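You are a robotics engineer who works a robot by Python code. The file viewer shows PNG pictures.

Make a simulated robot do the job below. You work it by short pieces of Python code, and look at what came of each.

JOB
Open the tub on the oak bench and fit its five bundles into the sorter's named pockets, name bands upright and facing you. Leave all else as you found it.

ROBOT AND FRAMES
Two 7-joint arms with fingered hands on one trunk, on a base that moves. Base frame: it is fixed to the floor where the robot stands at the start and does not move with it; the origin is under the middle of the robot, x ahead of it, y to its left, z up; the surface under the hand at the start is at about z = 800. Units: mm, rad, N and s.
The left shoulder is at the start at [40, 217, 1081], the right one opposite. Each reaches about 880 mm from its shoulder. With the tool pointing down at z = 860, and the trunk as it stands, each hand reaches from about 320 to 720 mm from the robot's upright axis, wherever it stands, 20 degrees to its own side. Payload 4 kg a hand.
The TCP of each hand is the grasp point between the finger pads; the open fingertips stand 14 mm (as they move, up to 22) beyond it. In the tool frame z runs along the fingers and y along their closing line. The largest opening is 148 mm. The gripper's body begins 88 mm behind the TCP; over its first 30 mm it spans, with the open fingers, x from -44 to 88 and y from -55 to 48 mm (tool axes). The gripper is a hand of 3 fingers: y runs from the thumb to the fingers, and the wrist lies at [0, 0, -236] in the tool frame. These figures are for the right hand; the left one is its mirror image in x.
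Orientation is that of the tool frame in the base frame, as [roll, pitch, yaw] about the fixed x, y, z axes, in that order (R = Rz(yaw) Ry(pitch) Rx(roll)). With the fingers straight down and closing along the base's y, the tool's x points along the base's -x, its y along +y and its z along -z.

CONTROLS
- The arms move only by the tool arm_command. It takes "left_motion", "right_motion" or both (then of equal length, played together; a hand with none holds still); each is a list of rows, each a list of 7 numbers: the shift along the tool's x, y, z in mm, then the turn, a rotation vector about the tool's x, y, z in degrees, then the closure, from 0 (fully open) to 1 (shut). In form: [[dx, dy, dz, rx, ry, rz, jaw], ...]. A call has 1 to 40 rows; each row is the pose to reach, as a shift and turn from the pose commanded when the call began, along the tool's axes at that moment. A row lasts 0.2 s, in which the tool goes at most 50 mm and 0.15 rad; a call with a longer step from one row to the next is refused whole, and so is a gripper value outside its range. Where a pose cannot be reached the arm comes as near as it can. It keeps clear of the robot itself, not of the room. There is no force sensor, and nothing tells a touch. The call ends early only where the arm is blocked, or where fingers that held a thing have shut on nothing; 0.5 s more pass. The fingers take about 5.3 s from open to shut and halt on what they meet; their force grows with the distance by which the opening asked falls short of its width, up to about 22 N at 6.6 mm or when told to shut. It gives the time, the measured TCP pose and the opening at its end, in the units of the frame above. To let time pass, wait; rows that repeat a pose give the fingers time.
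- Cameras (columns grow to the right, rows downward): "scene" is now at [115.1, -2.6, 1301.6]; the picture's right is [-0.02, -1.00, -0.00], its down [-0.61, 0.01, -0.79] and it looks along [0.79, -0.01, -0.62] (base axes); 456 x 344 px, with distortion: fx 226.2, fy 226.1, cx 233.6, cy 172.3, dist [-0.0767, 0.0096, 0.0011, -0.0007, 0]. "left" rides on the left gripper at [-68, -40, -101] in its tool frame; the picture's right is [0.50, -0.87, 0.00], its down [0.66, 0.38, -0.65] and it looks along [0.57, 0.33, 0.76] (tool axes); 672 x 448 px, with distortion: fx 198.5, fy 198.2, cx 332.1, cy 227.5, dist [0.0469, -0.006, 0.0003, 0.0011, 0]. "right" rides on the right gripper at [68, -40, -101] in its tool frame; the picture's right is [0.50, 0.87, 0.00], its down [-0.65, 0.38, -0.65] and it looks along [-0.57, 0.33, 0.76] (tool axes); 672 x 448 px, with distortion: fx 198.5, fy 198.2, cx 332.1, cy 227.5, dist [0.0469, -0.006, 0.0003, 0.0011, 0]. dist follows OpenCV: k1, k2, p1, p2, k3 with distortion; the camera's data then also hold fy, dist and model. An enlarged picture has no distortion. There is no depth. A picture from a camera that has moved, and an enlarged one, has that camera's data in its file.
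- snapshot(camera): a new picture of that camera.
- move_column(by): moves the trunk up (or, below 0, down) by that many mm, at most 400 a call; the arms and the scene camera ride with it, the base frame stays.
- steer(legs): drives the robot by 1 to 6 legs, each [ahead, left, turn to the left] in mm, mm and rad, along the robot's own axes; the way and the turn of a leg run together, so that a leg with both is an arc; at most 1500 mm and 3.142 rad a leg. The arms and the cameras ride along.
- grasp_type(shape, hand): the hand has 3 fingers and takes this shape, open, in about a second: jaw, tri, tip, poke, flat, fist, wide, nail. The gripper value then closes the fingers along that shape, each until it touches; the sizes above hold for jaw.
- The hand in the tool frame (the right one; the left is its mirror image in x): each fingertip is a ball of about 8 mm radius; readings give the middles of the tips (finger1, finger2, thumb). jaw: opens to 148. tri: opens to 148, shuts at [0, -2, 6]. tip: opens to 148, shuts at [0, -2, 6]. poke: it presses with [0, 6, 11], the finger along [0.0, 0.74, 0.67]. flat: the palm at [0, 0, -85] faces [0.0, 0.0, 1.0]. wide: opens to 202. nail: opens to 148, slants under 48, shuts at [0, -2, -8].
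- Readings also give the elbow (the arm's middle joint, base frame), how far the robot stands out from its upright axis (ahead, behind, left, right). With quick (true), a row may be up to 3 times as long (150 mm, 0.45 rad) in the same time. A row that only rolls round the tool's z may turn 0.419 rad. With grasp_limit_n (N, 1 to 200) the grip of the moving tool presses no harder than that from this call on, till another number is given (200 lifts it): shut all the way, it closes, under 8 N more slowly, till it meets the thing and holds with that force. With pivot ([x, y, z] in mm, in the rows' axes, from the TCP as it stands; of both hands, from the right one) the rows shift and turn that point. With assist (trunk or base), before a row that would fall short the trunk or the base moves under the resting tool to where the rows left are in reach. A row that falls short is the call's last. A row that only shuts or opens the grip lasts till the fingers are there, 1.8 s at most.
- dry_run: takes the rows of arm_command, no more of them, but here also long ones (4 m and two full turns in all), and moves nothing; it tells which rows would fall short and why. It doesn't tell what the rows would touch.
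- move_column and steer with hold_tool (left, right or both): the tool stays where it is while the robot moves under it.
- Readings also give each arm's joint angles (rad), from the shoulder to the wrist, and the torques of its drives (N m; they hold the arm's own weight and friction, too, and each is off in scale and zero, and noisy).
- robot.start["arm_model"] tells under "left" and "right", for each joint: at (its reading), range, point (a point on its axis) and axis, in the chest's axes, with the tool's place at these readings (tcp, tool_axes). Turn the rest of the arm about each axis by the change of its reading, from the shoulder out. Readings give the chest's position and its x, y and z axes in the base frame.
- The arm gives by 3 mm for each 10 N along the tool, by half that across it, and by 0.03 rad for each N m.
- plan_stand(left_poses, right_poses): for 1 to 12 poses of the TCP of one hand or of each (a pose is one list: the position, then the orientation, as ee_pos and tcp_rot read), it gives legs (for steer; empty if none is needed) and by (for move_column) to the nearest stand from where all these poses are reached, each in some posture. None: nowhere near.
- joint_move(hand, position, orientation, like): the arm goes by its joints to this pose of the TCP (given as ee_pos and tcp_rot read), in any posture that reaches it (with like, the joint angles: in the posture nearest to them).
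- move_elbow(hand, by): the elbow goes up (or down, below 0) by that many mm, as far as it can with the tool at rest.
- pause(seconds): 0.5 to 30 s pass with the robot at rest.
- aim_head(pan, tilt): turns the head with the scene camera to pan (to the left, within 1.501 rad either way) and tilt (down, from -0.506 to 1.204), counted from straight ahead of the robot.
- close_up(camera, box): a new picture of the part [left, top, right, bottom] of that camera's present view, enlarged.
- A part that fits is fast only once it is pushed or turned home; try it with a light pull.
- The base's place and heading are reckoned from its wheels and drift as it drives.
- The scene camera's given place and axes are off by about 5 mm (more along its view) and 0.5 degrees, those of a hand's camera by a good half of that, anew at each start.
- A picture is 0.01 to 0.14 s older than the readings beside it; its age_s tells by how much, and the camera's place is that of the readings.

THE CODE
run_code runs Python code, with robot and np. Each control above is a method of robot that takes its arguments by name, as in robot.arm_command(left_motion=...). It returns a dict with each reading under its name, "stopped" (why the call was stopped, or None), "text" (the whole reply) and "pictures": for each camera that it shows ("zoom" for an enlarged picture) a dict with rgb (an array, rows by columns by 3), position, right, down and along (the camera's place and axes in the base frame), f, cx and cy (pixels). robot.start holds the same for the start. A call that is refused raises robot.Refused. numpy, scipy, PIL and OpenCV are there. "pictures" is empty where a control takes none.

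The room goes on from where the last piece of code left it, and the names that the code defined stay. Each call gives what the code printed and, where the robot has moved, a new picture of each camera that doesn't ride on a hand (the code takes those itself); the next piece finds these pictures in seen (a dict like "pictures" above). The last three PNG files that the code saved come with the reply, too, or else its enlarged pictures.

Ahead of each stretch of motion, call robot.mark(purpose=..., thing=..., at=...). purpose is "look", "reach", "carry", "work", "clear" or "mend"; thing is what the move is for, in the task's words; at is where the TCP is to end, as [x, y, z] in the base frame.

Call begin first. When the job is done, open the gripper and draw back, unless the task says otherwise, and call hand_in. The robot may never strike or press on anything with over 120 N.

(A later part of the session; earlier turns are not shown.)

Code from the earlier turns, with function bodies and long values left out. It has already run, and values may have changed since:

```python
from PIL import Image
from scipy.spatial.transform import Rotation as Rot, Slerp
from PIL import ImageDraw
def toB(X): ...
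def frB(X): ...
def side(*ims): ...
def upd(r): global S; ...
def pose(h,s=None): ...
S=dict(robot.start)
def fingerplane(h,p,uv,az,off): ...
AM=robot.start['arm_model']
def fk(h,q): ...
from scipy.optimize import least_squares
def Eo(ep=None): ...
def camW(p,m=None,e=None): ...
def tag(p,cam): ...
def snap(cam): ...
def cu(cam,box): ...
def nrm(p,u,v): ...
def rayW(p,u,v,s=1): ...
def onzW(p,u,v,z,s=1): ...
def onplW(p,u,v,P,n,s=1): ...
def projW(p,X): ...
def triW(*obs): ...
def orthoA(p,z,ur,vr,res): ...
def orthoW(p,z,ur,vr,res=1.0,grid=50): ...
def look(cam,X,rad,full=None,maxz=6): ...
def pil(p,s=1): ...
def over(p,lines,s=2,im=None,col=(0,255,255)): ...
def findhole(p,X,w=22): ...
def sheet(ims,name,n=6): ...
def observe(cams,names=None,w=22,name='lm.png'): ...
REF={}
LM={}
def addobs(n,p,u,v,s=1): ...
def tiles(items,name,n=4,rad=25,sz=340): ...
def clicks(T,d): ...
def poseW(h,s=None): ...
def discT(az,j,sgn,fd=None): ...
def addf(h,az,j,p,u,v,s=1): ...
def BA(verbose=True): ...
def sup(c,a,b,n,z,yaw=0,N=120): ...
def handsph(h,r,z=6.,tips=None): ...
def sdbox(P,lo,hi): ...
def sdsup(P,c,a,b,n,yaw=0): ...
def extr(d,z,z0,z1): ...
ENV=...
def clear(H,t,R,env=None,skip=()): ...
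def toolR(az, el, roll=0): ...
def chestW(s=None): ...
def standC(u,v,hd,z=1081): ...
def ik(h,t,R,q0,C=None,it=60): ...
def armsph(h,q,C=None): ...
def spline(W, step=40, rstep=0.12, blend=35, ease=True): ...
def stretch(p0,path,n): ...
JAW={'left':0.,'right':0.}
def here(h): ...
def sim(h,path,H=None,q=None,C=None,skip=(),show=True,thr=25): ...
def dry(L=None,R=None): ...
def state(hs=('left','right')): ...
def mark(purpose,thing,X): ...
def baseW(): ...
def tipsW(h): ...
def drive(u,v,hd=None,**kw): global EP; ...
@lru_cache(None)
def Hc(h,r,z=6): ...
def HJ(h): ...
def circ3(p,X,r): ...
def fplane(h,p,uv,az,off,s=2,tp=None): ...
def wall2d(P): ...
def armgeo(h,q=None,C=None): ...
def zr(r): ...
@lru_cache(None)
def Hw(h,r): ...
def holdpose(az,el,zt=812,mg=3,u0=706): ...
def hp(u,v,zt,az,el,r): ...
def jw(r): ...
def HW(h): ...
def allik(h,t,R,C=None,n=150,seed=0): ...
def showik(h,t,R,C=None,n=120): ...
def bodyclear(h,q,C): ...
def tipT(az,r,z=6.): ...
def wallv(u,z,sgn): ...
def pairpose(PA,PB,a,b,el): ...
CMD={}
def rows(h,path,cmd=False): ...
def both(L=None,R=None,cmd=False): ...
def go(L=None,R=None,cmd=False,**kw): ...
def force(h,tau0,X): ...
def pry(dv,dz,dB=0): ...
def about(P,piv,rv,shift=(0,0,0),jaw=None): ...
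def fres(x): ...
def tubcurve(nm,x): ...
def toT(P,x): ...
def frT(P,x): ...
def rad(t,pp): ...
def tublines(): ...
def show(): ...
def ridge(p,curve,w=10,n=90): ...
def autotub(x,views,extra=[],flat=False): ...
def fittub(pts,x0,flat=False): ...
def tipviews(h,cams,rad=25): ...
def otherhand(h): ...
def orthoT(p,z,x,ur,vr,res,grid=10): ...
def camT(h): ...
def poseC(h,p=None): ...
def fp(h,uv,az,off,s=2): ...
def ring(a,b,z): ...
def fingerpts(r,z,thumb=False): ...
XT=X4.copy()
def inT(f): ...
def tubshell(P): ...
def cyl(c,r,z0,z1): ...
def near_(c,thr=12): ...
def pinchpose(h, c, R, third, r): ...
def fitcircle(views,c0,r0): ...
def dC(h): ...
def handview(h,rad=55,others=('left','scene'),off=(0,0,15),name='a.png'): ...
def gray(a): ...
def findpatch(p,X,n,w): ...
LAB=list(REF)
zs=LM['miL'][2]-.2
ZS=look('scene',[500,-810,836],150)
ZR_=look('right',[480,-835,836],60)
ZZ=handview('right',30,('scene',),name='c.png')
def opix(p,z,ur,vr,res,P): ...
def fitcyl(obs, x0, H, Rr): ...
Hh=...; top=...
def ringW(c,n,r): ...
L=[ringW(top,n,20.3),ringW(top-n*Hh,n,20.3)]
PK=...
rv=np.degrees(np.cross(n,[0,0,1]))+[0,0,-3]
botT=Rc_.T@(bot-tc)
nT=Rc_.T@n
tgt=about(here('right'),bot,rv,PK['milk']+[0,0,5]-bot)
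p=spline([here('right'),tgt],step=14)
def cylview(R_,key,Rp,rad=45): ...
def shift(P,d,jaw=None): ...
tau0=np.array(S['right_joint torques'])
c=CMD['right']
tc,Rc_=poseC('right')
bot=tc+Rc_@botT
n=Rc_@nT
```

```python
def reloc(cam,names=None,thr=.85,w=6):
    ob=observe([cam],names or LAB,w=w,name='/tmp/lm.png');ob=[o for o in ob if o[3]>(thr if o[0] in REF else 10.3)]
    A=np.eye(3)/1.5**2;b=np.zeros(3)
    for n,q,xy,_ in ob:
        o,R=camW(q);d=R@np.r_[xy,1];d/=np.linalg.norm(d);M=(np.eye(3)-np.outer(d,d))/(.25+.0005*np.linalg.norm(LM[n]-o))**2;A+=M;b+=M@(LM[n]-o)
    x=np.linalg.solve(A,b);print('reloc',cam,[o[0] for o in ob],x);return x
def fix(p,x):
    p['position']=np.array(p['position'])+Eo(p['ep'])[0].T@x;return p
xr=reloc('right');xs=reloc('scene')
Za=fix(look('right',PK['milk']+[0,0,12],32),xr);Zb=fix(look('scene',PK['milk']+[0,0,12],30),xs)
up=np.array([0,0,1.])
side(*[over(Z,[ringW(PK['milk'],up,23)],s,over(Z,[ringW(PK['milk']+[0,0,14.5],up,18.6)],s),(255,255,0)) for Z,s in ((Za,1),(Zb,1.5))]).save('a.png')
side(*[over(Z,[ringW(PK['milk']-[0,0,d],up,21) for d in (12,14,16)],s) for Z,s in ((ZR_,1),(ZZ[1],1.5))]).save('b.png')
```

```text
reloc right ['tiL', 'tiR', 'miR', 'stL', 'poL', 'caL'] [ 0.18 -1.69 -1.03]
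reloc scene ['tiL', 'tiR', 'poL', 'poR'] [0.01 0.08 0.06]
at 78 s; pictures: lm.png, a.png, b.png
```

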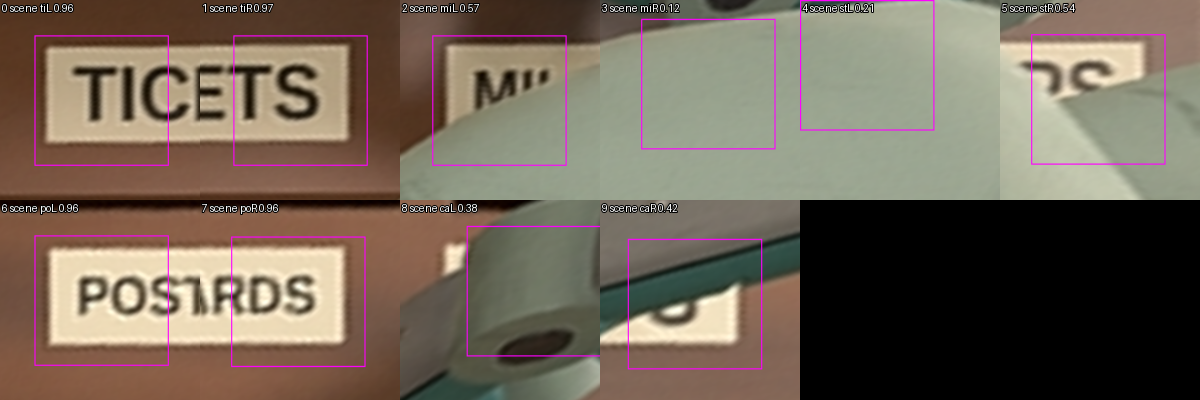

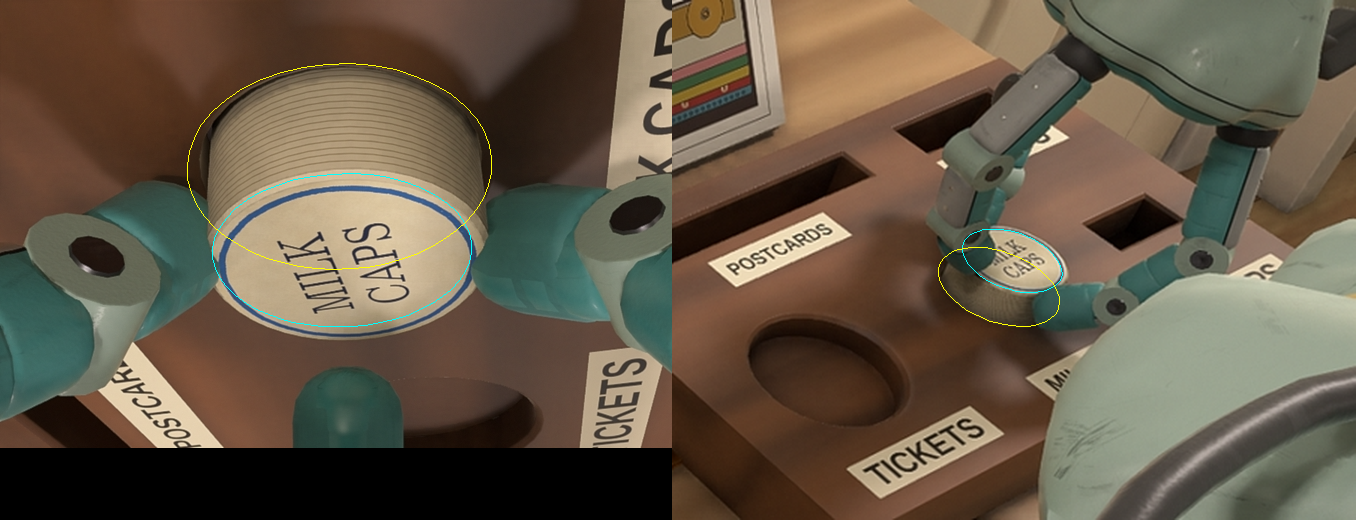

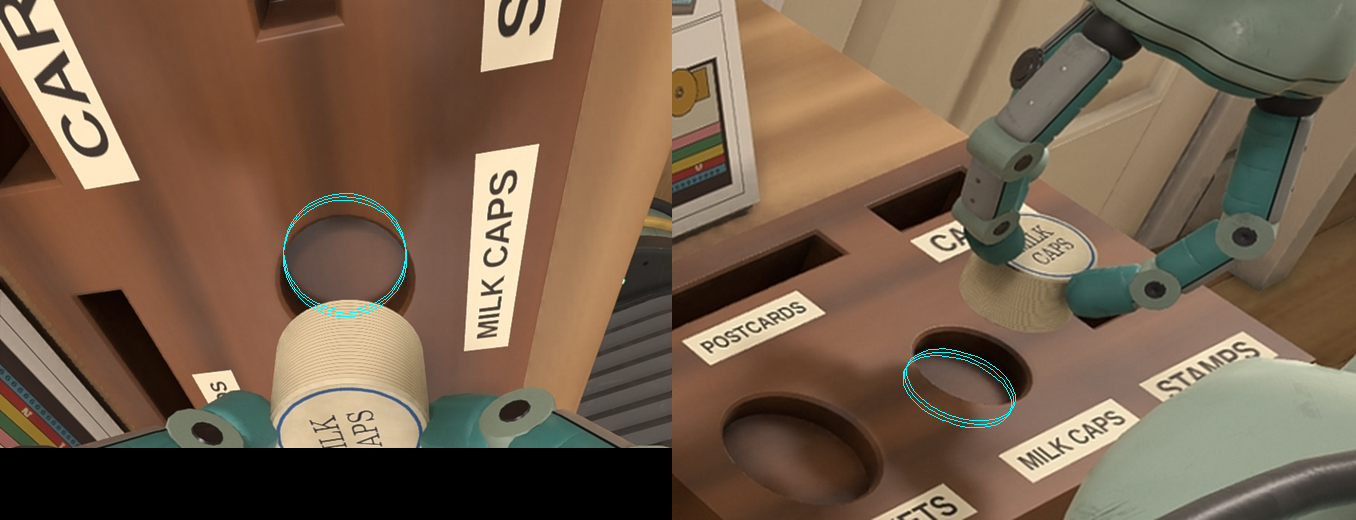

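```python
c=CMD['right']
go(R=[shift(c,[0,-.5,-z]) for z in (2,4)],cmd=True);print(force('right',tau0,bot))
Zb1=look('scene',PK['milk']+[0,0,12],30)
c=CMD['right']
go(R=[shift(c,[0,0,z]) for z in (4,7,9,11)],cmd=True,grasp_limit_n=2);print(force('right',tau0,bot))
Zb2=look('scene',PK['milk']+[0,0,12],30)
side(*[over(Z,[ringW(PK['milk'],up,23)],3,over(Z,[ringW(PK['milk']+[0,0,15.5],up,18.6)],3),(255,255,0)).crop((450,350,950,750)) for Z in (Zb,Zb1,Zb2)]).save('a.png')
```

```text
right miss [-0.65 -0.85  4.8 ] [-0.4  -0.37 -0.12]
right W [ 480.55 -815.22  857.4 ] z [ 0.04  0.36 -0.93] gap 41.8 [[22.6, 15.8, 4.9], [-13.4, 6.7, 0.0], [-0.3, -28.9, 4.7]] q [1.133, 1.794, -1.827, 0.831, -1.194, 1.655, -0.611] tau [-1.76, 6.62, 1.2, -2.64, -0.53, -0.16, 0.06]
[ -1.14   0.19 -12.01]
right miss [-1.92  0.81 -0.8 ] [-0.19  0.02 -0.1 ]
right W [ 479.28 -813.56  862.8 ] z [ 0.04  0.36 -0.93] gap 44.2 [[25.3, 15.4, 6.3], [-22.9, 12.8, 5.0], [0.5, -31.4, 6.5]] q [1.114, 1.812, -1.78, 0.864, -1.227, 1.667, -0.586] tau [-0.9, 10.34, 4.64, -3.21, 0.12, 0.45, 0.07]
[-0.97 -0.14  0.62]
at 81 s; pictures: scene, a.png
```

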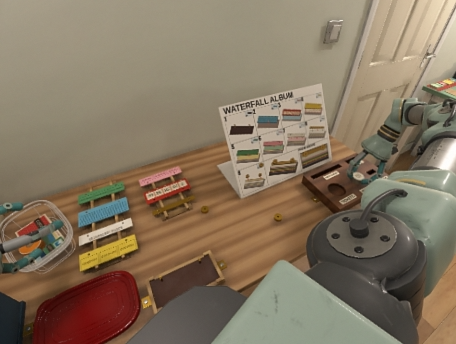

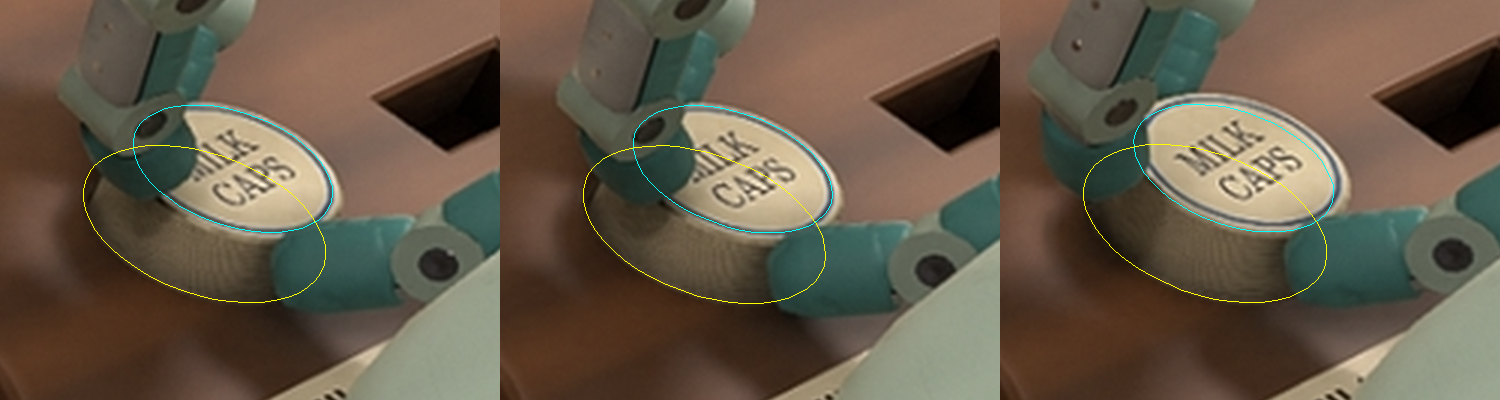

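```python
def gam(im,g=.5): return Image.fromarray((255*(np.asarray(im)/255.)**g).astype(np.uint8))
def dots(p,P,s,im,col):
    d=ImageDraw.Draw(im)
    for x,y in (projW(p,P)+.5)*s-.5: d.ellipse([x-1.5,y-1.5,x+1.5,y+1.5],fill=col)
    return im
ims=[]
for Z,s in ((ZR_,4),(ZZ[1],7)):
    im=gam(pil(Z,s));dots(Z,ringW(PK['milk'],up,23),s,im,(255,255,0));dots(Z,ringW(PK['milk']-[0,0,12],up,21),s,im,(0,255,255));dots(Z,ringW(PK['milk']-[0,0,14],up,21),s,im,(255,0,255))
    c=projW(Z,PK['milk']-[0,0,4])[0]*s;ims.append(im.crop((int(c[0]-340),int(c[1]-280),int(c[0]+340),int(c[1]+280))))
side(*ims).save('a.png')
ims=[]
for Z,s in ((ZR_,3),(ZZ[1],7)):
    im=pil(Z,s);n0=np.array([-.02,.074,.997]);dots(Z,ringW(top,n0,18.6),s,im,(255,255,0));dots(Z,ringW(top-28*n0,n0,20.3),s,im,(0,255,255));dots(Z,ringW(top-30*n0,n0,20.3),s,im,(255,0,255))
    c=projW(Z,top-14*n0)[0]*s;ims.append(im.crop((int(c[0]-340),int(c[1]-300),int(c[0]+340),int(c[1]+300))))
side(*ims).save('b.png')
```

```text
at 81 s; pictures: a.png, b.png
```

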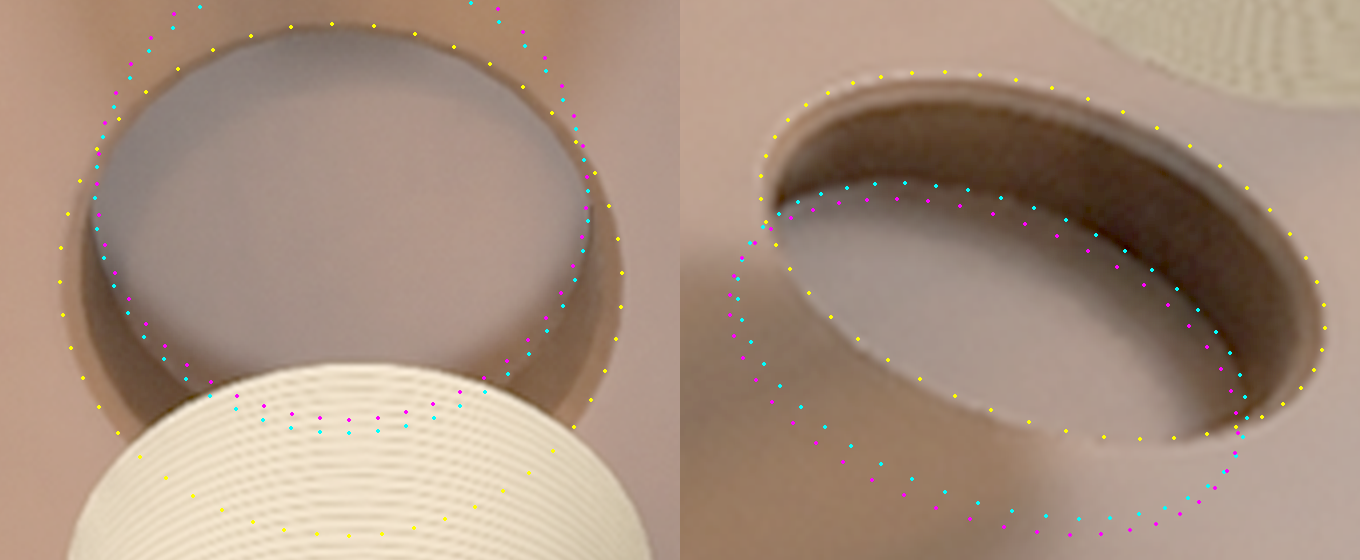

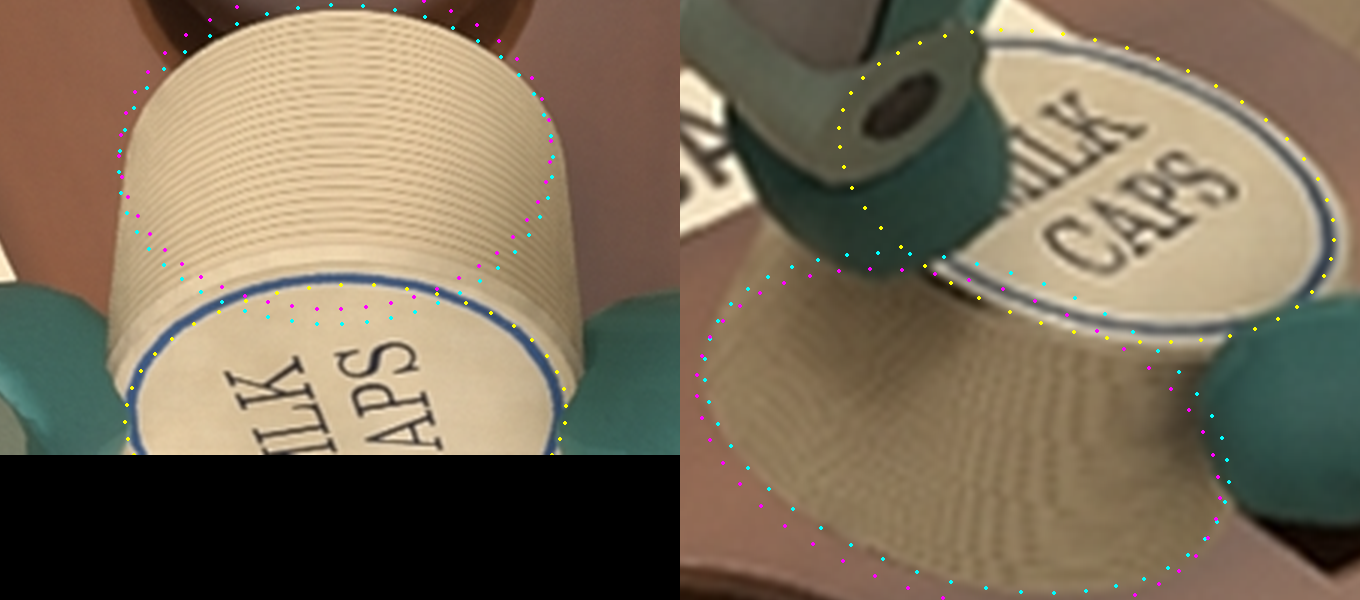

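```python
c=CMD['right'];jg2=jw(22)
mark('work','milk caps',c[0]-[0,0,6])
go(R=[shift(c,[0,0,-z],jg2) for z in (0,5,10,14,16)],cmd=True,grasp_limit_n=22);print(force('right',tau0,bot),tipsW('right'))
Zb1=look('scene',PK['milk']+[0,0,12],30)
c=CMD['right']
go(R=[shift(c,[0,0,z]) for z in (5,10,13,15,17)],cmd=True,grasp_limit_n=2);print(force('right',tau0,bot))
Zb2=look('scene',PK['milk']+[0,0,12],30)
side(*[over(Z,[ringW(PK['milk'],up,23)],3,over(Z,[ringW(PK['milk']+[0,0,15.5],up,18.6)],3),(255,255,0)).crop((450,350,950,750)) for Z in (Zb,Zb1,Zb2)]).save('a.png')
```

```text
right miss [ 0.16 -3.    9.2 ] [-0.77 -0.93  0.02]
right W [ 481.36 -817.37  856.8 ] z [ 0.05  0.35 -0.94] gap 37.5 [[16.2, 19.4, 3.5], [0.7, 0.8, -5.5], [0.5, -29.2, 4.1]] q [1.129, 1.799, -1.831, 0.84, -1.178, 1.632, -0.609] tau [-2.77, 2.77, -0.98, 0.88, -0.55, 1.23, 0.25]
[ -4.89   7.88 -20.68] [[ 456.31 -815.41  852.36]
 [ 480.   -819.28  861.89]
 [ 503.43 -834.46  847.29]]
right miss [ 0.53 -0.3   0.  ] [-0.15 -0.02 -0.15]
right W [ 481.73 -814.66  864.6 ] z [ 0.04  0.36 -0.93] gap 40.0 [[22.1, 17.1, 6.1], [-21.2, 11.5, 4.8], [-0.2, -31.3, 6.6]] q [1.1, 1.812, -1.772, 0.859, -1.222, 1.672, -0.593] tau [-1.0, 10.5, 3.83, -3.96, 0.16, 0.55, -0.08]
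[-1.29 -0.3   1.7 ]
at 84 s; pictures: scene, a.png
```

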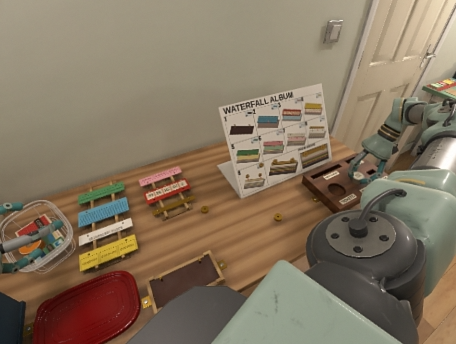

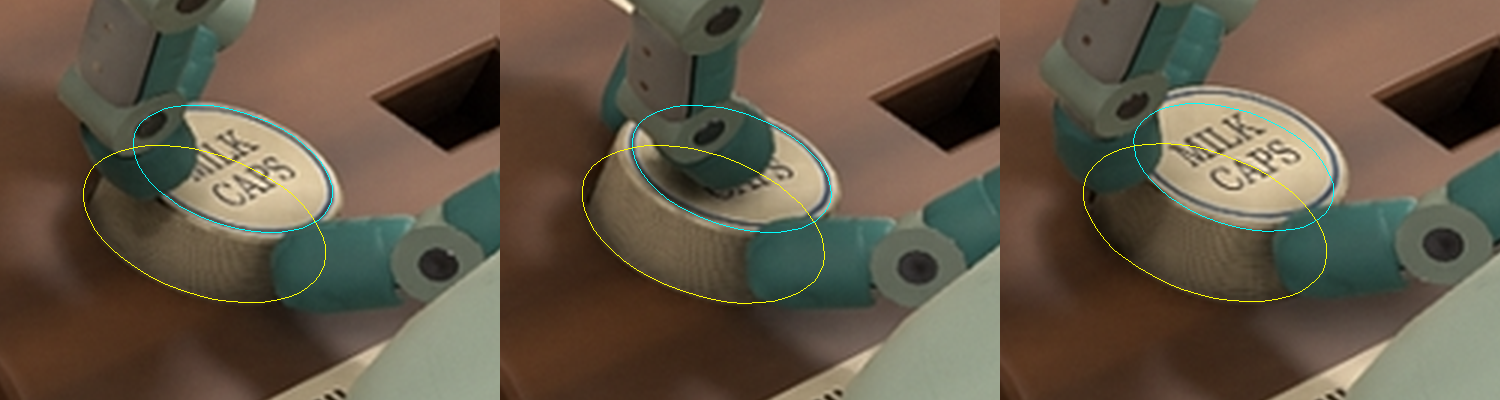

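```python
c=CMD['right']
go(R=[shift(c,[-1,-.5,-z]) for z in (3,5.5)],cmd=True)
mark('clear','milk caps',c[0]+[0,0,50])
c=CMD['right'];go(R=[shift(c,[0,0,0],jw(41))],cmd=True,grasp_limit_n=12)
Zb2=look('scene',PK['milk']+[0,0,12],30);over(Zb2,[ringW(PK['milk']+[0,0,15.5],up,18.6)],3).crop((400,300,1000,800)).save('a.png')
Zl=look('left',frT([0,0,40],XT),130);Zs=look('scene',frT([0,0,40],XT),130)
XT,_=autotub(XT,[(Zs,['rim'],4),(Zl,['rim'],6)],flat=True)
side(orthoT(Zs,42.5,XT,(-100,100),(-80,80),.3,20),orthoT(Zl,42.5,XT,(-100,100),(-80,80),.3,20)).save('b.png')
```

```text
right miss [-0.59  0.15 -0.1 ] [-0.18 -0.06 -0.05]
right W [ 479.61 -814.71  859.  ] z [ 0.04  0.36 -0.93] gap 40.5 [[22.1, 17.1, 6.1], [-21.4, 13.3, 5.1], [-0.2, -31.3, 6.6]] q [1.107, 1.805, -1.798, 0.85, -1.201, 1.658, -0.6] tau [-0.28, 9.58, 3.14, -2.64, 0.07, 0.52, 0.06]
right miss [-0.2   0.83  1.5 ] [-0.3  -0.1  -0.09]
right W [ 480.   -814.03  860.6 ] z [ 0.04  0.36 -0.93] gap 70.2 [[34.5, 20.3, 6.1], [-34.3, 19.7, 6.0], [-0.2, -45.1, 4.9]] q [1.107, 1.806, -1.796, 0.855, -1.201, 1.653, -0.597] tau [-0.69, 9.11, 3.38, -3.39, -0.04, 0.25, 0.01]
[736.4  145.94 800.  ] [ 0.   -0.   25.27] 0.59 114
[736.09 146.14 800.  ] [ 0.   -0.   25.21] 0.28 81
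[736.08 145.96 800.  ] [ 0.   -0.   25.05] 0.22 66
at 87 s; pictures: scene, a.png, b.png
```

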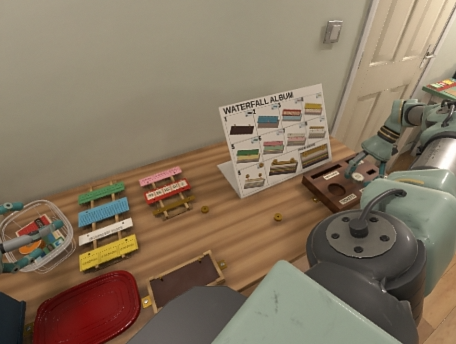

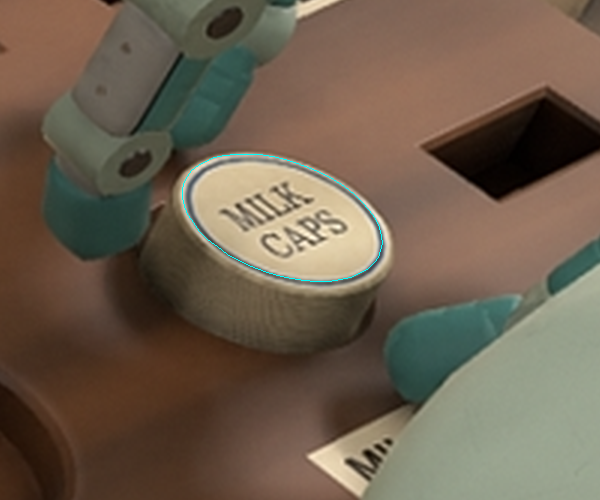

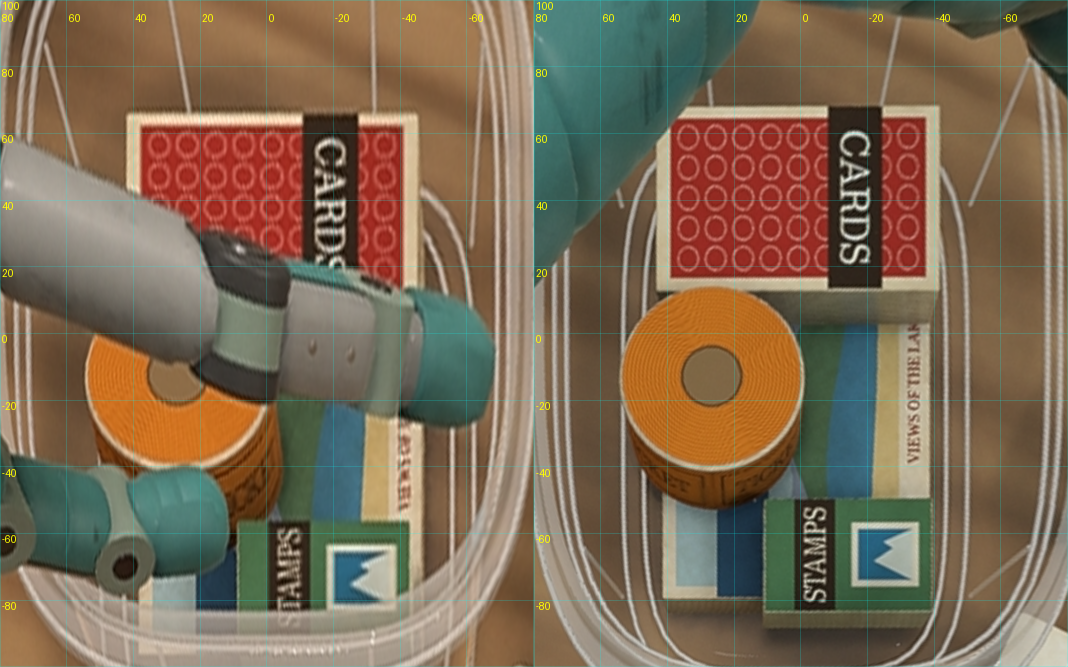

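```python
import inspect
state()
print(JAW)
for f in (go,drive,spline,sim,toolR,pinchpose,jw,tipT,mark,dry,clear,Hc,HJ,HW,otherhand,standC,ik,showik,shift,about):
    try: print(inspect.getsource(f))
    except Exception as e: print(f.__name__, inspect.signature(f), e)
print(ENV.keys())
```

```text
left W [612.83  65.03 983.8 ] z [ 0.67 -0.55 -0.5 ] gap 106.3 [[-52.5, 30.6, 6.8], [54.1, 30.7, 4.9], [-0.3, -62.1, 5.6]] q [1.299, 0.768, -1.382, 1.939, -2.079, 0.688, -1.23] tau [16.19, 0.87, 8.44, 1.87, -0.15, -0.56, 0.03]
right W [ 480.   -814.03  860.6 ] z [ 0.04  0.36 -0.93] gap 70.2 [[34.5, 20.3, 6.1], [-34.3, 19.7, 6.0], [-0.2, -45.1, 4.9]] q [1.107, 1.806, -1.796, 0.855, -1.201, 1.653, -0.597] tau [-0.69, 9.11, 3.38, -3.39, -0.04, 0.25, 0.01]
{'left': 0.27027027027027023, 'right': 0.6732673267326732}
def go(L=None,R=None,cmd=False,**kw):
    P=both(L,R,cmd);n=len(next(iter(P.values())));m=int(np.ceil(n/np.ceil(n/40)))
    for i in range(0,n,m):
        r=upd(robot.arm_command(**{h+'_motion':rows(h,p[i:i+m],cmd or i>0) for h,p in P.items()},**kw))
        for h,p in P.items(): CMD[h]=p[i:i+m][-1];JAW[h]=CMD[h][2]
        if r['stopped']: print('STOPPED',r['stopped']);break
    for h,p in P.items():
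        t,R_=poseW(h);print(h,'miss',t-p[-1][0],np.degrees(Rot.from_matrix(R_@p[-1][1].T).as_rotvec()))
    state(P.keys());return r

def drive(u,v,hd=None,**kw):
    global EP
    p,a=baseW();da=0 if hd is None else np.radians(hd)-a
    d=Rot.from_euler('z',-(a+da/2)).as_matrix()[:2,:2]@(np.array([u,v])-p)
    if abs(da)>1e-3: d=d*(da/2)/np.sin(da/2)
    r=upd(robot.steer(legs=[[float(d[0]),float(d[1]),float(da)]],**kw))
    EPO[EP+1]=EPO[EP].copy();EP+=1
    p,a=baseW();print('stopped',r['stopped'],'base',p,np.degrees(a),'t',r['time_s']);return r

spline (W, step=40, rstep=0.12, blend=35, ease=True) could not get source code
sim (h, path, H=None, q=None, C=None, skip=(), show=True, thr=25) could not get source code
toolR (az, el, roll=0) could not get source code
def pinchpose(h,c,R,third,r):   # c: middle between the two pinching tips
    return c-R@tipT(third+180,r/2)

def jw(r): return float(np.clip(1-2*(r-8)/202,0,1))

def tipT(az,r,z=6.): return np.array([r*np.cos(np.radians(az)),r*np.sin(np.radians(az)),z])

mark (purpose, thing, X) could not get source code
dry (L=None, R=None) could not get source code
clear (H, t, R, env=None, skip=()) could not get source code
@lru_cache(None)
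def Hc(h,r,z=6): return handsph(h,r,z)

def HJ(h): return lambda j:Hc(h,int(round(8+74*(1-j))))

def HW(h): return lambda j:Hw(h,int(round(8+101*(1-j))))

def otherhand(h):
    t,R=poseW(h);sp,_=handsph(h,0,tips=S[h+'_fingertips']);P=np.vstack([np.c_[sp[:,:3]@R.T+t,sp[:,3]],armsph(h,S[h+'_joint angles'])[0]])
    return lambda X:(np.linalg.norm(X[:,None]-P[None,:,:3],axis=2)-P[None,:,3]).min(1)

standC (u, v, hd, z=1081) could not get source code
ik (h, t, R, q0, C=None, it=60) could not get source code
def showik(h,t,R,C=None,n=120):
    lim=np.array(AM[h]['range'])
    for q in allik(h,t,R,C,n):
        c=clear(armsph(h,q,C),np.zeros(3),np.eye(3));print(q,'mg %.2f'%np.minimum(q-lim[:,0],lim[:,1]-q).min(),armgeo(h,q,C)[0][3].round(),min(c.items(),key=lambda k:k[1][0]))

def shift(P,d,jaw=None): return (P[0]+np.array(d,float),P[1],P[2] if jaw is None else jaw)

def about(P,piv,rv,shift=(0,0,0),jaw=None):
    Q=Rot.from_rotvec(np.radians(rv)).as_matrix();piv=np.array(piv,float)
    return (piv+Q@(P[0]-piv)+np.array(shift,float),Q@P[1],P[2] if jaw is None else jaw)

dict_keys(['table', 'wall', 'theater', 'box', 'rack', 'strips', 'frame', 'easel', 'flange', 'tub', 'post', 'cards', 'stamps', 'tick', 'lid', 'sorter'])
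at 87 s; pictures: none, as the robot has not moved
```

```python
print(XT, baseW(), chestW())
p=snap('scene');pil(p,2).save('a.png')
p2=look('scene',np.array([736,146,830.]),160);pil(p2,1).save('b.png')
p3=snap('left');pil(p3,1.5).save('c.png')
```

```text
sv (p, name, scale=1)
zoom (cam, box, name)
K_ (p)
D_ (p)
Rc (p)
ray (p, u, v)
onz (p, u, v, z, s=1)
proj (p, X)
tri (*obs)
ortho (p, z, xr, yr, res=1.0)
toB (X)
frB (X)
orthoB (p, z, ur, vr, res=1.0, grid=50)
side (*ims)
upd (r)
pose (h, s=None)
fingerplane (h, p, uv, az, off)
fk (h, q)
Eo (ep=None)
camW (p, m=None, e=None)
tag (p, cam)
snap (cam)
cu (cam, box)
nrm (p, u, v)
rayW (p, u, v, s=1)
onzW (p, u, v, z, s=1)
onplW (p, u, v, P, n, s=1)
projW (p, X)
triW (*obs)
orthoA (p, z, ur, vr, res)
orthoW (p, z, ur, vr, res=1.0, grid=50)
look (cam, X, rad, full=None, maxz=6)
pil (p, s=1)
over (p, lines, s=2, im=None, col=(0, 255, 255))
findhole (p, X, w=22)
sheet (ims, name, n=6)
observe (cams, names=None, w=22, name='lm.png')
addobs (n, p, u, v, s=1)
tiles (items, name, n=4, rad=25, sz=340)
clicks (T, d)
poseW (h, s=None)
discT (az, j, sgn, fd=None)
addf (h, az, j, p, u, v, s=1)
BA (verbose=True)
sup (c, a, b, n, z, yaw=0, N=120)
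fres (x)
fingerpts (r, z, thumb=False)
handsph (h, r, z=6.0, tips=None)
sdbox (P, lo, hi)
sdsup (P, c, a, b, n, yaw=0)
extr (d, z, z0, z1)
wall2d (P)
clear (H, t, R, env=None, skip=())
toolR (az, el, roll=0)
chestW (s=None)
standC (u, v, hd, z=1081)
ik (h, t, R, q0, C=None, it=60)
armsph (h, q, C=None)
spline (W, step=40, rstep=0.12, blend=35, ease=True)
stretch (p0, path, n)
here (h)
rows (h, path, cmd=False)
sim (h, path, H=None, q=None, C=None, skip=(), show=True, thr=25)
both (L=None, R=None, cmd=False)
dry (L=None, R=None)
state (hs=('left', 'right'))
go (L=None, R=None, cmd=False, **kw)
mark (purpose, thing, X)
baseW ()
tipsW (h)
drive (u, v, hd=None, **kw)
HJ (h)
circ3 (p, X, r)
fplane (h, p, uv, az, off, s=2, tp=None)
armgeo (h, q=None, C=None)
zr (r)
holdpose (az, el, zt=812, mg=3, u0=706)
hp (u, v, zt, az, el, r)
jw (r)
HW (h)
allik (h, t, R, C=None, n=150, seed=0)
showik (h, t, R, C=None, n=120)
bodyclear (h, q, C)
tipT (az, r, z=6.0)
wallv (u, z, sgn)
pairpose (PA, PB, a, b, el)
tublines ()
force (h, tau0, X)
pry (dv, dz, dB=0)
show ()
about (P, piv, rv, shift=(0, 0, 0), jaw=None)
rad (t, pp)
tubcurve (nm, x)
fittub (pts, x0, flat=False)
toT (P, x)
frT (P, x)
ridge (p, curve, w=10, n=90)
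autotub (x, views, extra=[], flat=False)
tipviews (h, cams, rad=25)
otherhand (h)
orthoT (p, z, x, ur, vr, res, grid=10)
fp (h, uv, az, off, s=2)
camT (h)
poseC (h, p=None)
ring (a, b, z)
inT (f)
tubshell (P)
cyl (c, r, z0, z1)
near_ (c, thr=12)
pinchpose (h, c, R, third, r)
fitcircle (views, c0, r0)
dC (h)
handview (h, rad=55, others=('left', 'scene'), off=(0, 0, 15), name='a.png')
oth (X)
gray (a)
findpatch (p, X, n, w)
opix (p, z, ur, vr, res, P)
fitcyl (obs, x0, H, Rr)
ringW (c, n, r)
cylview (R_, key, Rp, rad=45)
shift (P, d, jaw=None)
reloc (cam, names=None, thr=0.85, w=6)
fix (p, x)
gam (im, g=0.5)
dots (p, P, s, im, col)
[736.08 145.96 800.     0.    -0.     0.44] (array([ 101.18, -158.49]), np.float64(0.3592706012857897)) (array([ 102.54, -159.26, 1158.9 ]), array([[ 0.94, -0.35,  0.  ],
       [ 0.35,  0.94, -0.  ],
       [-0.  ,  0.  ,  1.  ]]))
at 87 s; pictures: a.png, b.png, c.png
```

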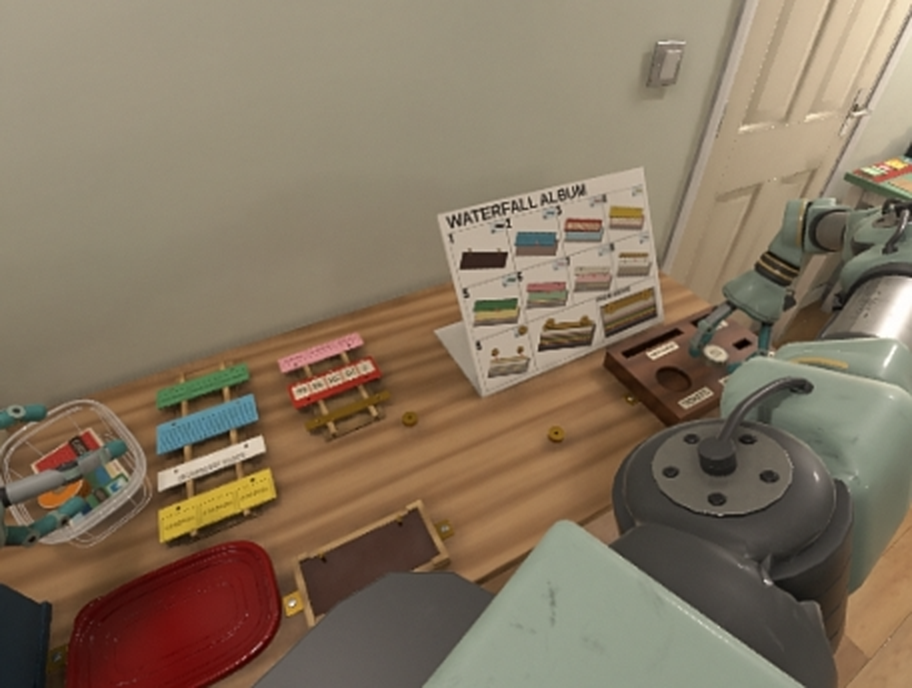

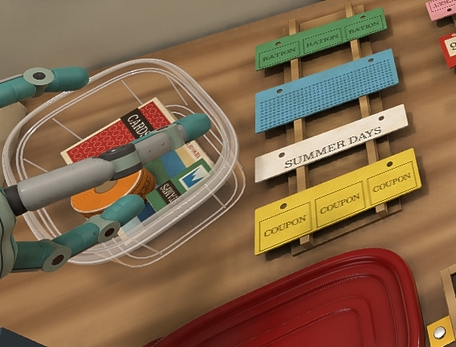

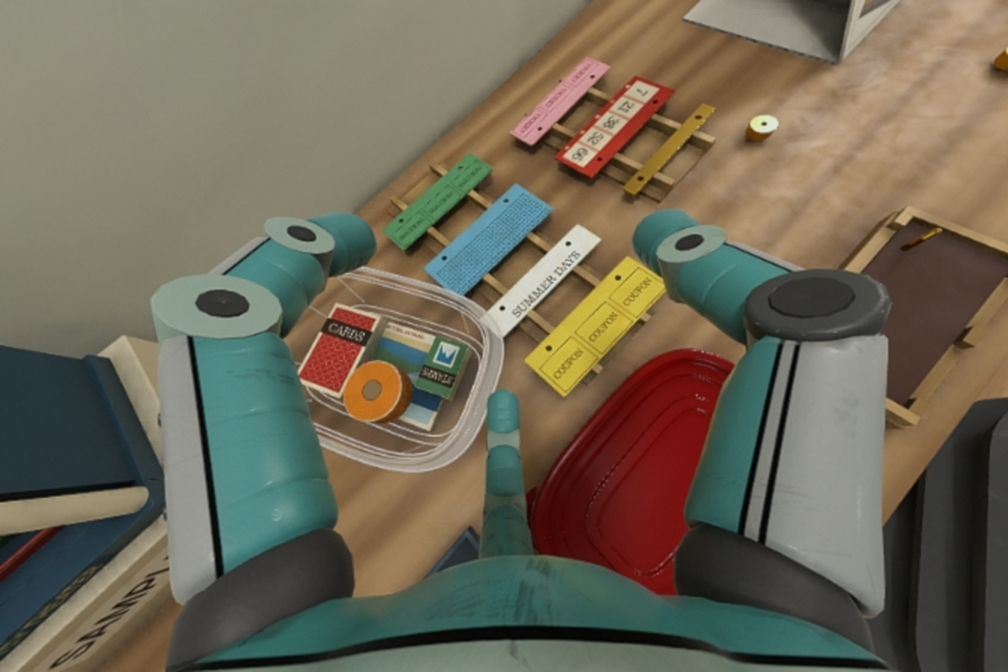

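```python
import matplotlib
```

```text
Traceback (most recent call last):
  File "code90", line 1, in <module>
    import matplotlib
ModuleNotFoundError: No module named 'matplotlib'
at 87 s; pictures: none, as the robot has not moved
```

```python
for r in (12,20,30,40,50,60,82): print(r,np.round(fingerpts(r,6),1).tolist())
sp,nm=handsph('right',40);print(len(sp));print([(n,np.round(s,0).tolist()) for n,s in zip(nm,sp)])
p=look('left',np.array([736,146,830.]),130)
im=orthoT(p,32,XT,(-125,125),(-90,90),0.25,10);im.save('a.png');pil(p,1.5).save('b.png')
print(PK)
```

```text
12 [[38.0, -91.0], [42.6, -39.0], [27.6, -8.0], [12.0, 6.0]]
20 [[38.0, -91.0], [48.7, -39.9], [35.5, -8.2], [20.0, 6.0]]
30 [[38.0, -91.0], [55.2, -41.7], [44.7, -9.0], [30.0, 6.0]]
40 [[38.0, -91.0], [60.5, -43.9], [53.3, -10.3], [40.0, 6.0]]
50 [[38.0, -91.0], [64.5, -46.1], [61.1, -11.8], [50.0, 6.0]]
60 [[38.0, -91.0], [67.3, -47.8], [68.0, -13.4], [60.0, 6.0]]
82 [[38.0, -91.0], [65.8, -46.8], [77.7, -14.6], [82.0, 6.0]]
81
[(np.str_('f00'), [33.0, 19.0, -91.0, 10.0]), (np.str_('f00'), [36.0, 21.0, -84.0, 10.0]), (np.str_('f00'), [38.0, 22.0, -78.0, 10.0]), (np.str_('f00'), [41.0, 24.0, -71.0, 10.0]), (np.str_('f00'), [44.0, 25.0, -64.0, 10.0]), (np.str_('f00'), [47.0, 27.0, -57.0, 10.0]), (np.str_('f00'), [50.0, 29.0, -51.0, 10.0]), (np.str_('f01'), [52.0, 30.0, -44.0, 9.0]), (np.str_('f01'), [51.0, 30.0, -38.0, 9.0]), (np.str_('f01'), [50.0, 29.0, -33.0, 9.0]), (np.str_('f01'), [49.0, 28.0, -27.0, 9.0]), (np.str_('f01'), [48.0, 28.0, -21.0, 9.0]), (np.str_('f01'), [47.0, 27.0, -16.0, 9.0]), (np.str_('f02'), [46.0, 27.0, -10.0, 8.0]), (np.str_('f02'), [44.0, 26.0, -8.0, 8.0]), (np.str_('f02'), [42.0, 24.0, -5.0, 8.0]), (np.str_('f02'), [40.0, 23.0, -2.0, 8.0]), (np.str_('f02'), [38.0, 22.0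, 1.0, 8.0]), (np.str_('f02'), [37.0, 21.0, 3.0, 8.0]), (np.str_('f02'), [35.0, 20.0, 6.0, 8.0]), (np.str_('body'), [31.0, 18.0, -101.0, 14.0]), (np.str_('body'), [23.0, 13.0, -112.0, 18.0]), (np.str_('body'), [-17.0, -10.0, -100.0, 15.0]), (np.str_('body'), [16.0, 9.0, -100.0, 15.0]), (np.str_('f10'), [-33.0, 19.0, -91.0, 10.0]), (np.str_('f10'), [-36.0, 21.0, -84.0, 10.0]), (np.str_('f10'), [-38.0, 22.0, -78.0, 10.0]), (np.str_('f10'), [-41.0, 24.0, -71.0, 10.0]), (np.str_('f10'), [-44.0, 25.0, -64.0, 10.0]), (np.str_('f10'), [-47.0, 27.0, -57.0, 10.0]), (np.str_('f10'), [-50.0, 29.0, -51.0, 10.0]), (np.str_('f11'), [-52.0, 30.0, -44.0, 9.0]), (np.str_('f11'), [-51.0, 30.0, -38.0, 9.0]), (np.str_('f11'), [-50.0, 29.0, -33.0, 9.0]), (np.str_('f11'), [-49.0, 28.0, -27.0, 9.0]), (np.str_('f11'), [-48.0, 28.0, -21.0, 9.0]), (np.str_('f11'), [-47.0, 27.0, -16.0, 9.0]), (np.str_('f12'), [-46.0, 27.0, -10.0, 8.0]), (np.str_('f12'), [-44.0, 26.0, -8.0, 8.0]), (np.str_('f12'), [-42.0, 24.0, -5.0, 8.0]), (np.str_('f12'), [-40.0, 23.0, -2.0, 8.0]), (np.str_('f12'), [-38.0, 22.0, 1.0, 8.0]), (np.str_('f12'), [-37.0, 21.0, 3.0, 8.0]), (np.str_('f12'), [-35.0, 20.0, 6.0, 8.0]), (np.str_('body'), [-31.0, 18.0, -101.0, 14.0]), (np.str_('body'), [-23.0, 13.0, -112.0, 18.0]), (np.str_('body'), [17.0, -10.0, -100.0, 15.0]), (np.str_('body'), [-16.0, 9.0, -100.0, 15.0]), (np.str_('f20'), [0.0, -38.0, -91.0, 10.0]), (np.str_('f20'), [0.0, -42.0, -85.0, 10.0]), (np.str_('f20'), [0.0, -45.0, -79.0, 10.0]), (np.str_('f20'), [0.0, -49.0, -73.0, 10.0]), (np.str_('f20'), [0.0, -52.0, -66.0, 10.0]), (np.str_('f20'), [0.0, -56.0, -60.0, 10.0]), (np.str_('f20'), [0.0, -59.0, -54.0, 10.0]), (np.str_('f21'), [0.0, -63.0, -48.0, 9.0]), (np.str_('f21'), [0.0, -61.0, -42.0, 9.0]), (np.str_('f21'), [0.0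, -59.0, -37.0, 9.0]), (np.str_('f21'), [0.0, -57.0, -31.0, 9.0]), (np.str_('f21'), [0.0, -54.0, -25.0, 9.0]), (np.str_('f21'), [0.0, -52.0, -19.0, 9.0]), (np.str_('f22'), [0.0, -50.0, -14.0, 8.0]), (np.str_('f22'), [0.0, -49.0, -10.0, 8.0]), (np.str_('f22'), [0.0, -47.0, -7.0, 8.0]), (np.str_('f22'), [0.0, -45.0, -4.0, 8.0]), (np.str_('f22'), [0.0, -43.0, -1.0, 8.0]), (np.str_('f22'), [0.0, -42.0, 3.0, 8.0]), (np.str_('f22'), [0.0, -40.0, 6.0, 8.0]), (np.str_('body'), [0.0, -36.0, -101.0, 14.0]), (np.str_('body'), [0.0, -27.0, -112.0, 18.0]), (np.str_('body'), [-0.0, 20.0, -100.0, 15.0]), (np.str_('body'), [0.0, -18.0, -100.0, 15.0]), (np.str_('body'), [0.0, 0.0, -100.0, 15.0]), (np.str_('wrist'), [0.0, 0.0, -122.0, 36.0]), (np.str_('wrist'), [0.0, 0.0, -140.0, 34.0]), (np.str_('wrist'), [0.0, 0.0, -160.0, 34.0]), (np.str_('wrist'), [0.0, 0.0, -180.0, 37.0]), (np.str_('wrist'), [0.0, 0.0, -205.0, 46.0]), (np.str_('wrist'), [0.0, 0.0, -236.0, 54.0]), (np.str_('cam'), [74.0, -43.0, -109.0, 17.0]), (np.str_('cam'), [50.0, -29.0, -112.0, 9.0])]
{'post': array([ 561.7 , -764.5 ,  835.81]), 'cards': array([ 562.  , -899.5 ,  835.81]), 'tick': array([ 479.6 , -729.2 ,  835.81]), 'milk': array([ 479.5 , -826.5 ,  835.81]), 'stamps': array([ 479.5 , -909.3 ,  835.81])}
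at 87 s; pictures: a.png, b.png
```

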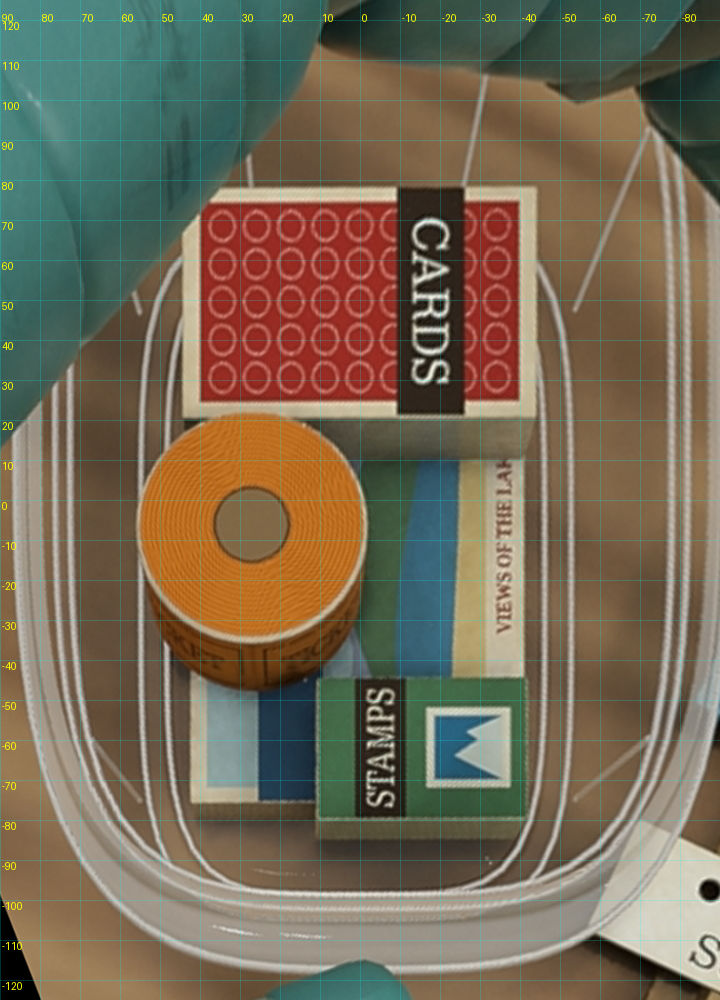

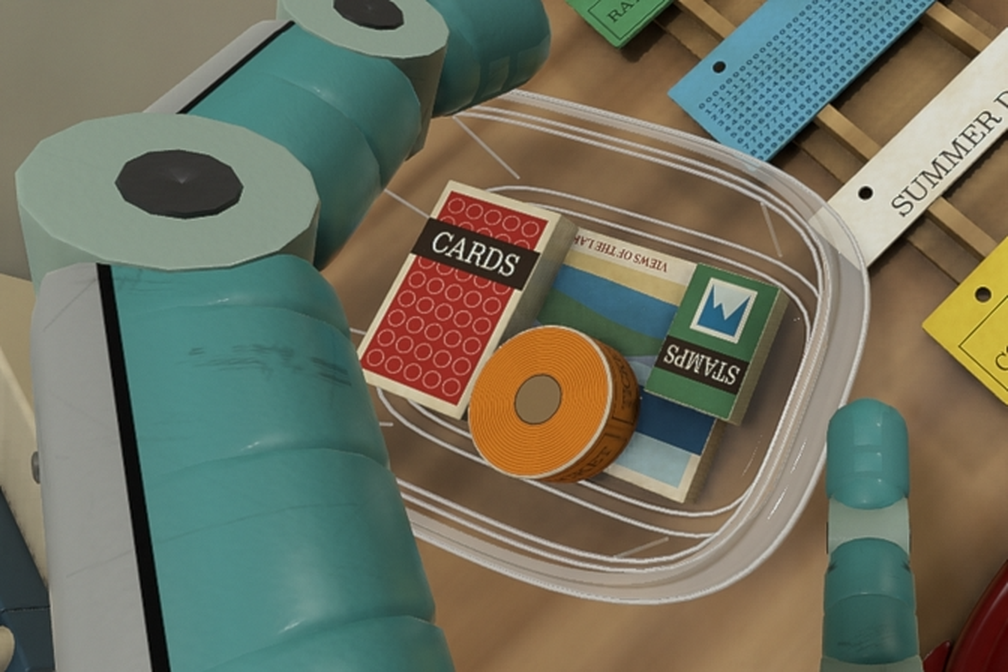

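```python
def downR(thumbAz,tilt=0,leanAz=0):
    # tool z down, thumb at world azimuth; tool z tipped by tilt toward leanAz
    a=np.radians(thumbAz);y=-np.array([np.cos(a),np.sin(a),0]);z=np.array([0,0,-1.]);R=np.c_[np.cross(y,z),y,z]
    b=np.radians(leanAz);d=np.array([np.cos(b),np.sin(b),0]);ax=np.cross(z,d)
    return Rot.from_rotvec(ax*np.radians(tilt)).as_matrix()@R
t,R=poseW('right');print('thumb az',np.degrees(np.arctan2(-R[1,1],-R[0,1])))
print(np.array(AM['right']['range']).T, np.array(AM['left']['range']).T)
ct=frT(np.array([-12.4,27.5,38.]),XT);print(ct)
for az in (33,36,39):
  for tilt,la in ((0,0),(4,40),(4,80),(4,115)):
    R=downR(az+25.05-120,tilt,la);t=ct-R[:,2]*6
    print(az,tilt,la,[near_(clear(Hc('right',r),t,R,skip=('tick',)),8) for r in (41,34)])
for (u,v,hd) in ((102,-12,20.6),(102,-40,20.6),(110,-20,25)):
  for z in (1158,1120):
    C=standC(u,v,hd,z);sh=C[0]+C[1]@np.array([40,-217,0])
    R=downR(-59,4,50);w1=ct-R[:,2]*242
    R2=downR(-129,4,-20);w2=np.array([479.6,-729.2,846])-R2[:,2]*242
    print(u,v,hd,z,sh,np.linalg.norm(w1-sh),np.linalg.norm(w2-sh))
print(armgeo('right'))
```

```text
thumb az -39.48861211966499
[[-1.15 -0.4  -2.57  0.03 -2.86 -2.86 -3.  ]
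 [ 2.97  2.57  2.57  2.51  2.86  2.86  3.  ]] [[-1.15 -0.4  -2.57  0.03 -2.86 -2.86 -3.  ]
 [ 2.97  2.57  2.57  2.51  2.86  2.86  3.  ]]
[713.2  165.62 838.  ]
33 0 0 [{'flange': (7.0, 'f11'), 'tub': (0.1, 'f11'), 'cards': (0.1, 'f12')}, {'tub': (3.0, 'f11'), 'cards': (0.8, 'f12')}]
33 4 40 [{'flange': (7.9, 'f11'), 'tub': (1.7, 'f12'), 'cards': (2.4, 'f12')}, {'tub': (4.1, 'f11'), 'cards': (2.6, 'f12')}]
33 4 80 [{'tub': (2.4, 'f12'), 'cards': (2.3, 'f12')}, {'tub': (4.9, 'f11'), 'cards': (2.6, 'f12')}]
33 4 115 [{'tub': (2.3, 'f11'), 'cards': (1.4, 'f12')}, {'tub': (4.8, 'f11'), 'cards': (1.8, 'f12')}]
36 0 0 [{'flange': (4.6, 'f11'), 'tub': (-2.2, 'f11'), 'cards': (1.3, 'f12')}, {'flange': (7.5, 'f11'), 'tub': (0.8, 'f11'), 'cards': (1.8, 'f12')}]
36 4 40 [{'flange': (5.6, 'f11'), 'tub': (-0.7, 'f12'), 'cards': (3.4, 'f12')}, {'tub': (2.0, 'f11'), 'cards': (3.4, 'f12')}]
36 4 80 [{'flange': (6.5, 'f11'), 'tub': (0.0, 'f12'), 'cards': (3.4, 'f12')}, {'tub': (2.9, 'f11'), 'cards': (3.4, 'f12')}]
36 4 115 [{'flange': (6.7, 'f11'), 'tub': (0.2, 'f12'), 'cards': (2.5, 'f12')}, {'tub': (2.7, 'f11'), 'cards': (2.8, 'f12')}]
39 0 0 [{'flange': (2.4, 'f11'), 'tub': (-4.3, 'f11'), 'cards': (2.8, 'f12')}, {'flange': (5.4, 'f11'), 'tub': (-1.2, 'f11'), 'cards': (3.0, 'f12')}]
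39 4 40 [{'flange': (3.3, 'f11'), 'tub': (-2.9, 'f12'), 'cards': (4.6, 'f12')}, {'flange': (6.6, 'f11'), 'tub': (0.1, 'f11'), 'cards': (4.4, 'f12')}]
39 4 80 [{'flange': (4.2, 'f11'), 'tub': (-2.2, 'f12'), 'cards': (4.6, 'f12')}, {'flange': (7.6, 'f11'), 'tub': (1.0, 'f11'), 'cards': (4.5, 'f12')}]
39 4 115 [{'flange': (4.4, 'f11'), 'tub': (-2.0, 'f12'), 'cards': (4.0, 'f12')}, {'flange': (7.7, 'f11'), 'tub': (0.8, 'f11'), 'cards': (3.9, 'f12')}]
102 -12 20.6 1158 [ 223.01 -201.22 1158.  ] 600.9971282339397 579.3347526243465
102 -12 20.6 1120 [ 223.01 -201.22 1120.  ] 597.2174975041239 575.9409289247392
102 -40 20.6 1158 [ 223.01 -229.22 1158.  ] 617.9002160451782 554.2285379067017
102 -40 20.6 1120 [ 223.01 -229.22 1120.  ] 614.2246072637627 550.6800071208132
110 -20 25 1158 [ 245.17 -199.38 1158.  ] 582.3605749539945 572.169359980996
110 -20 25 1120 [ 245.17 -199.38 1120.  ] 578.4591864949442 568.7327795313378
(array([[ 186.5 , -283.2 , 1159.75],
       [ 211.13, -348.94, 1159.75],
       [ 227.05, -456.71, 1171.06],
       [ 287.69, -706.74, 1178.86],
       [ 336.44, -784.13, 1157.76],
       [ 465.83, -898.91, 1081.89],
       [ 468.25, -879.33, 1030.55]]), array([[ 0.35, -0.94, -0.  ],
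       [-0.42, -0.16, -0.9 ],
       [ 0.15, -0.98,  0.1 ],
       [ 0.61,  0.17,  0.78],
       [ 0.68, -0.61, -0.4 ],
       [ 0.86,  0.38, -0.35],
       [ 0.05,  0.36, -0.93]]))
at 87 s; pictures: none, as the robot has not moved
```

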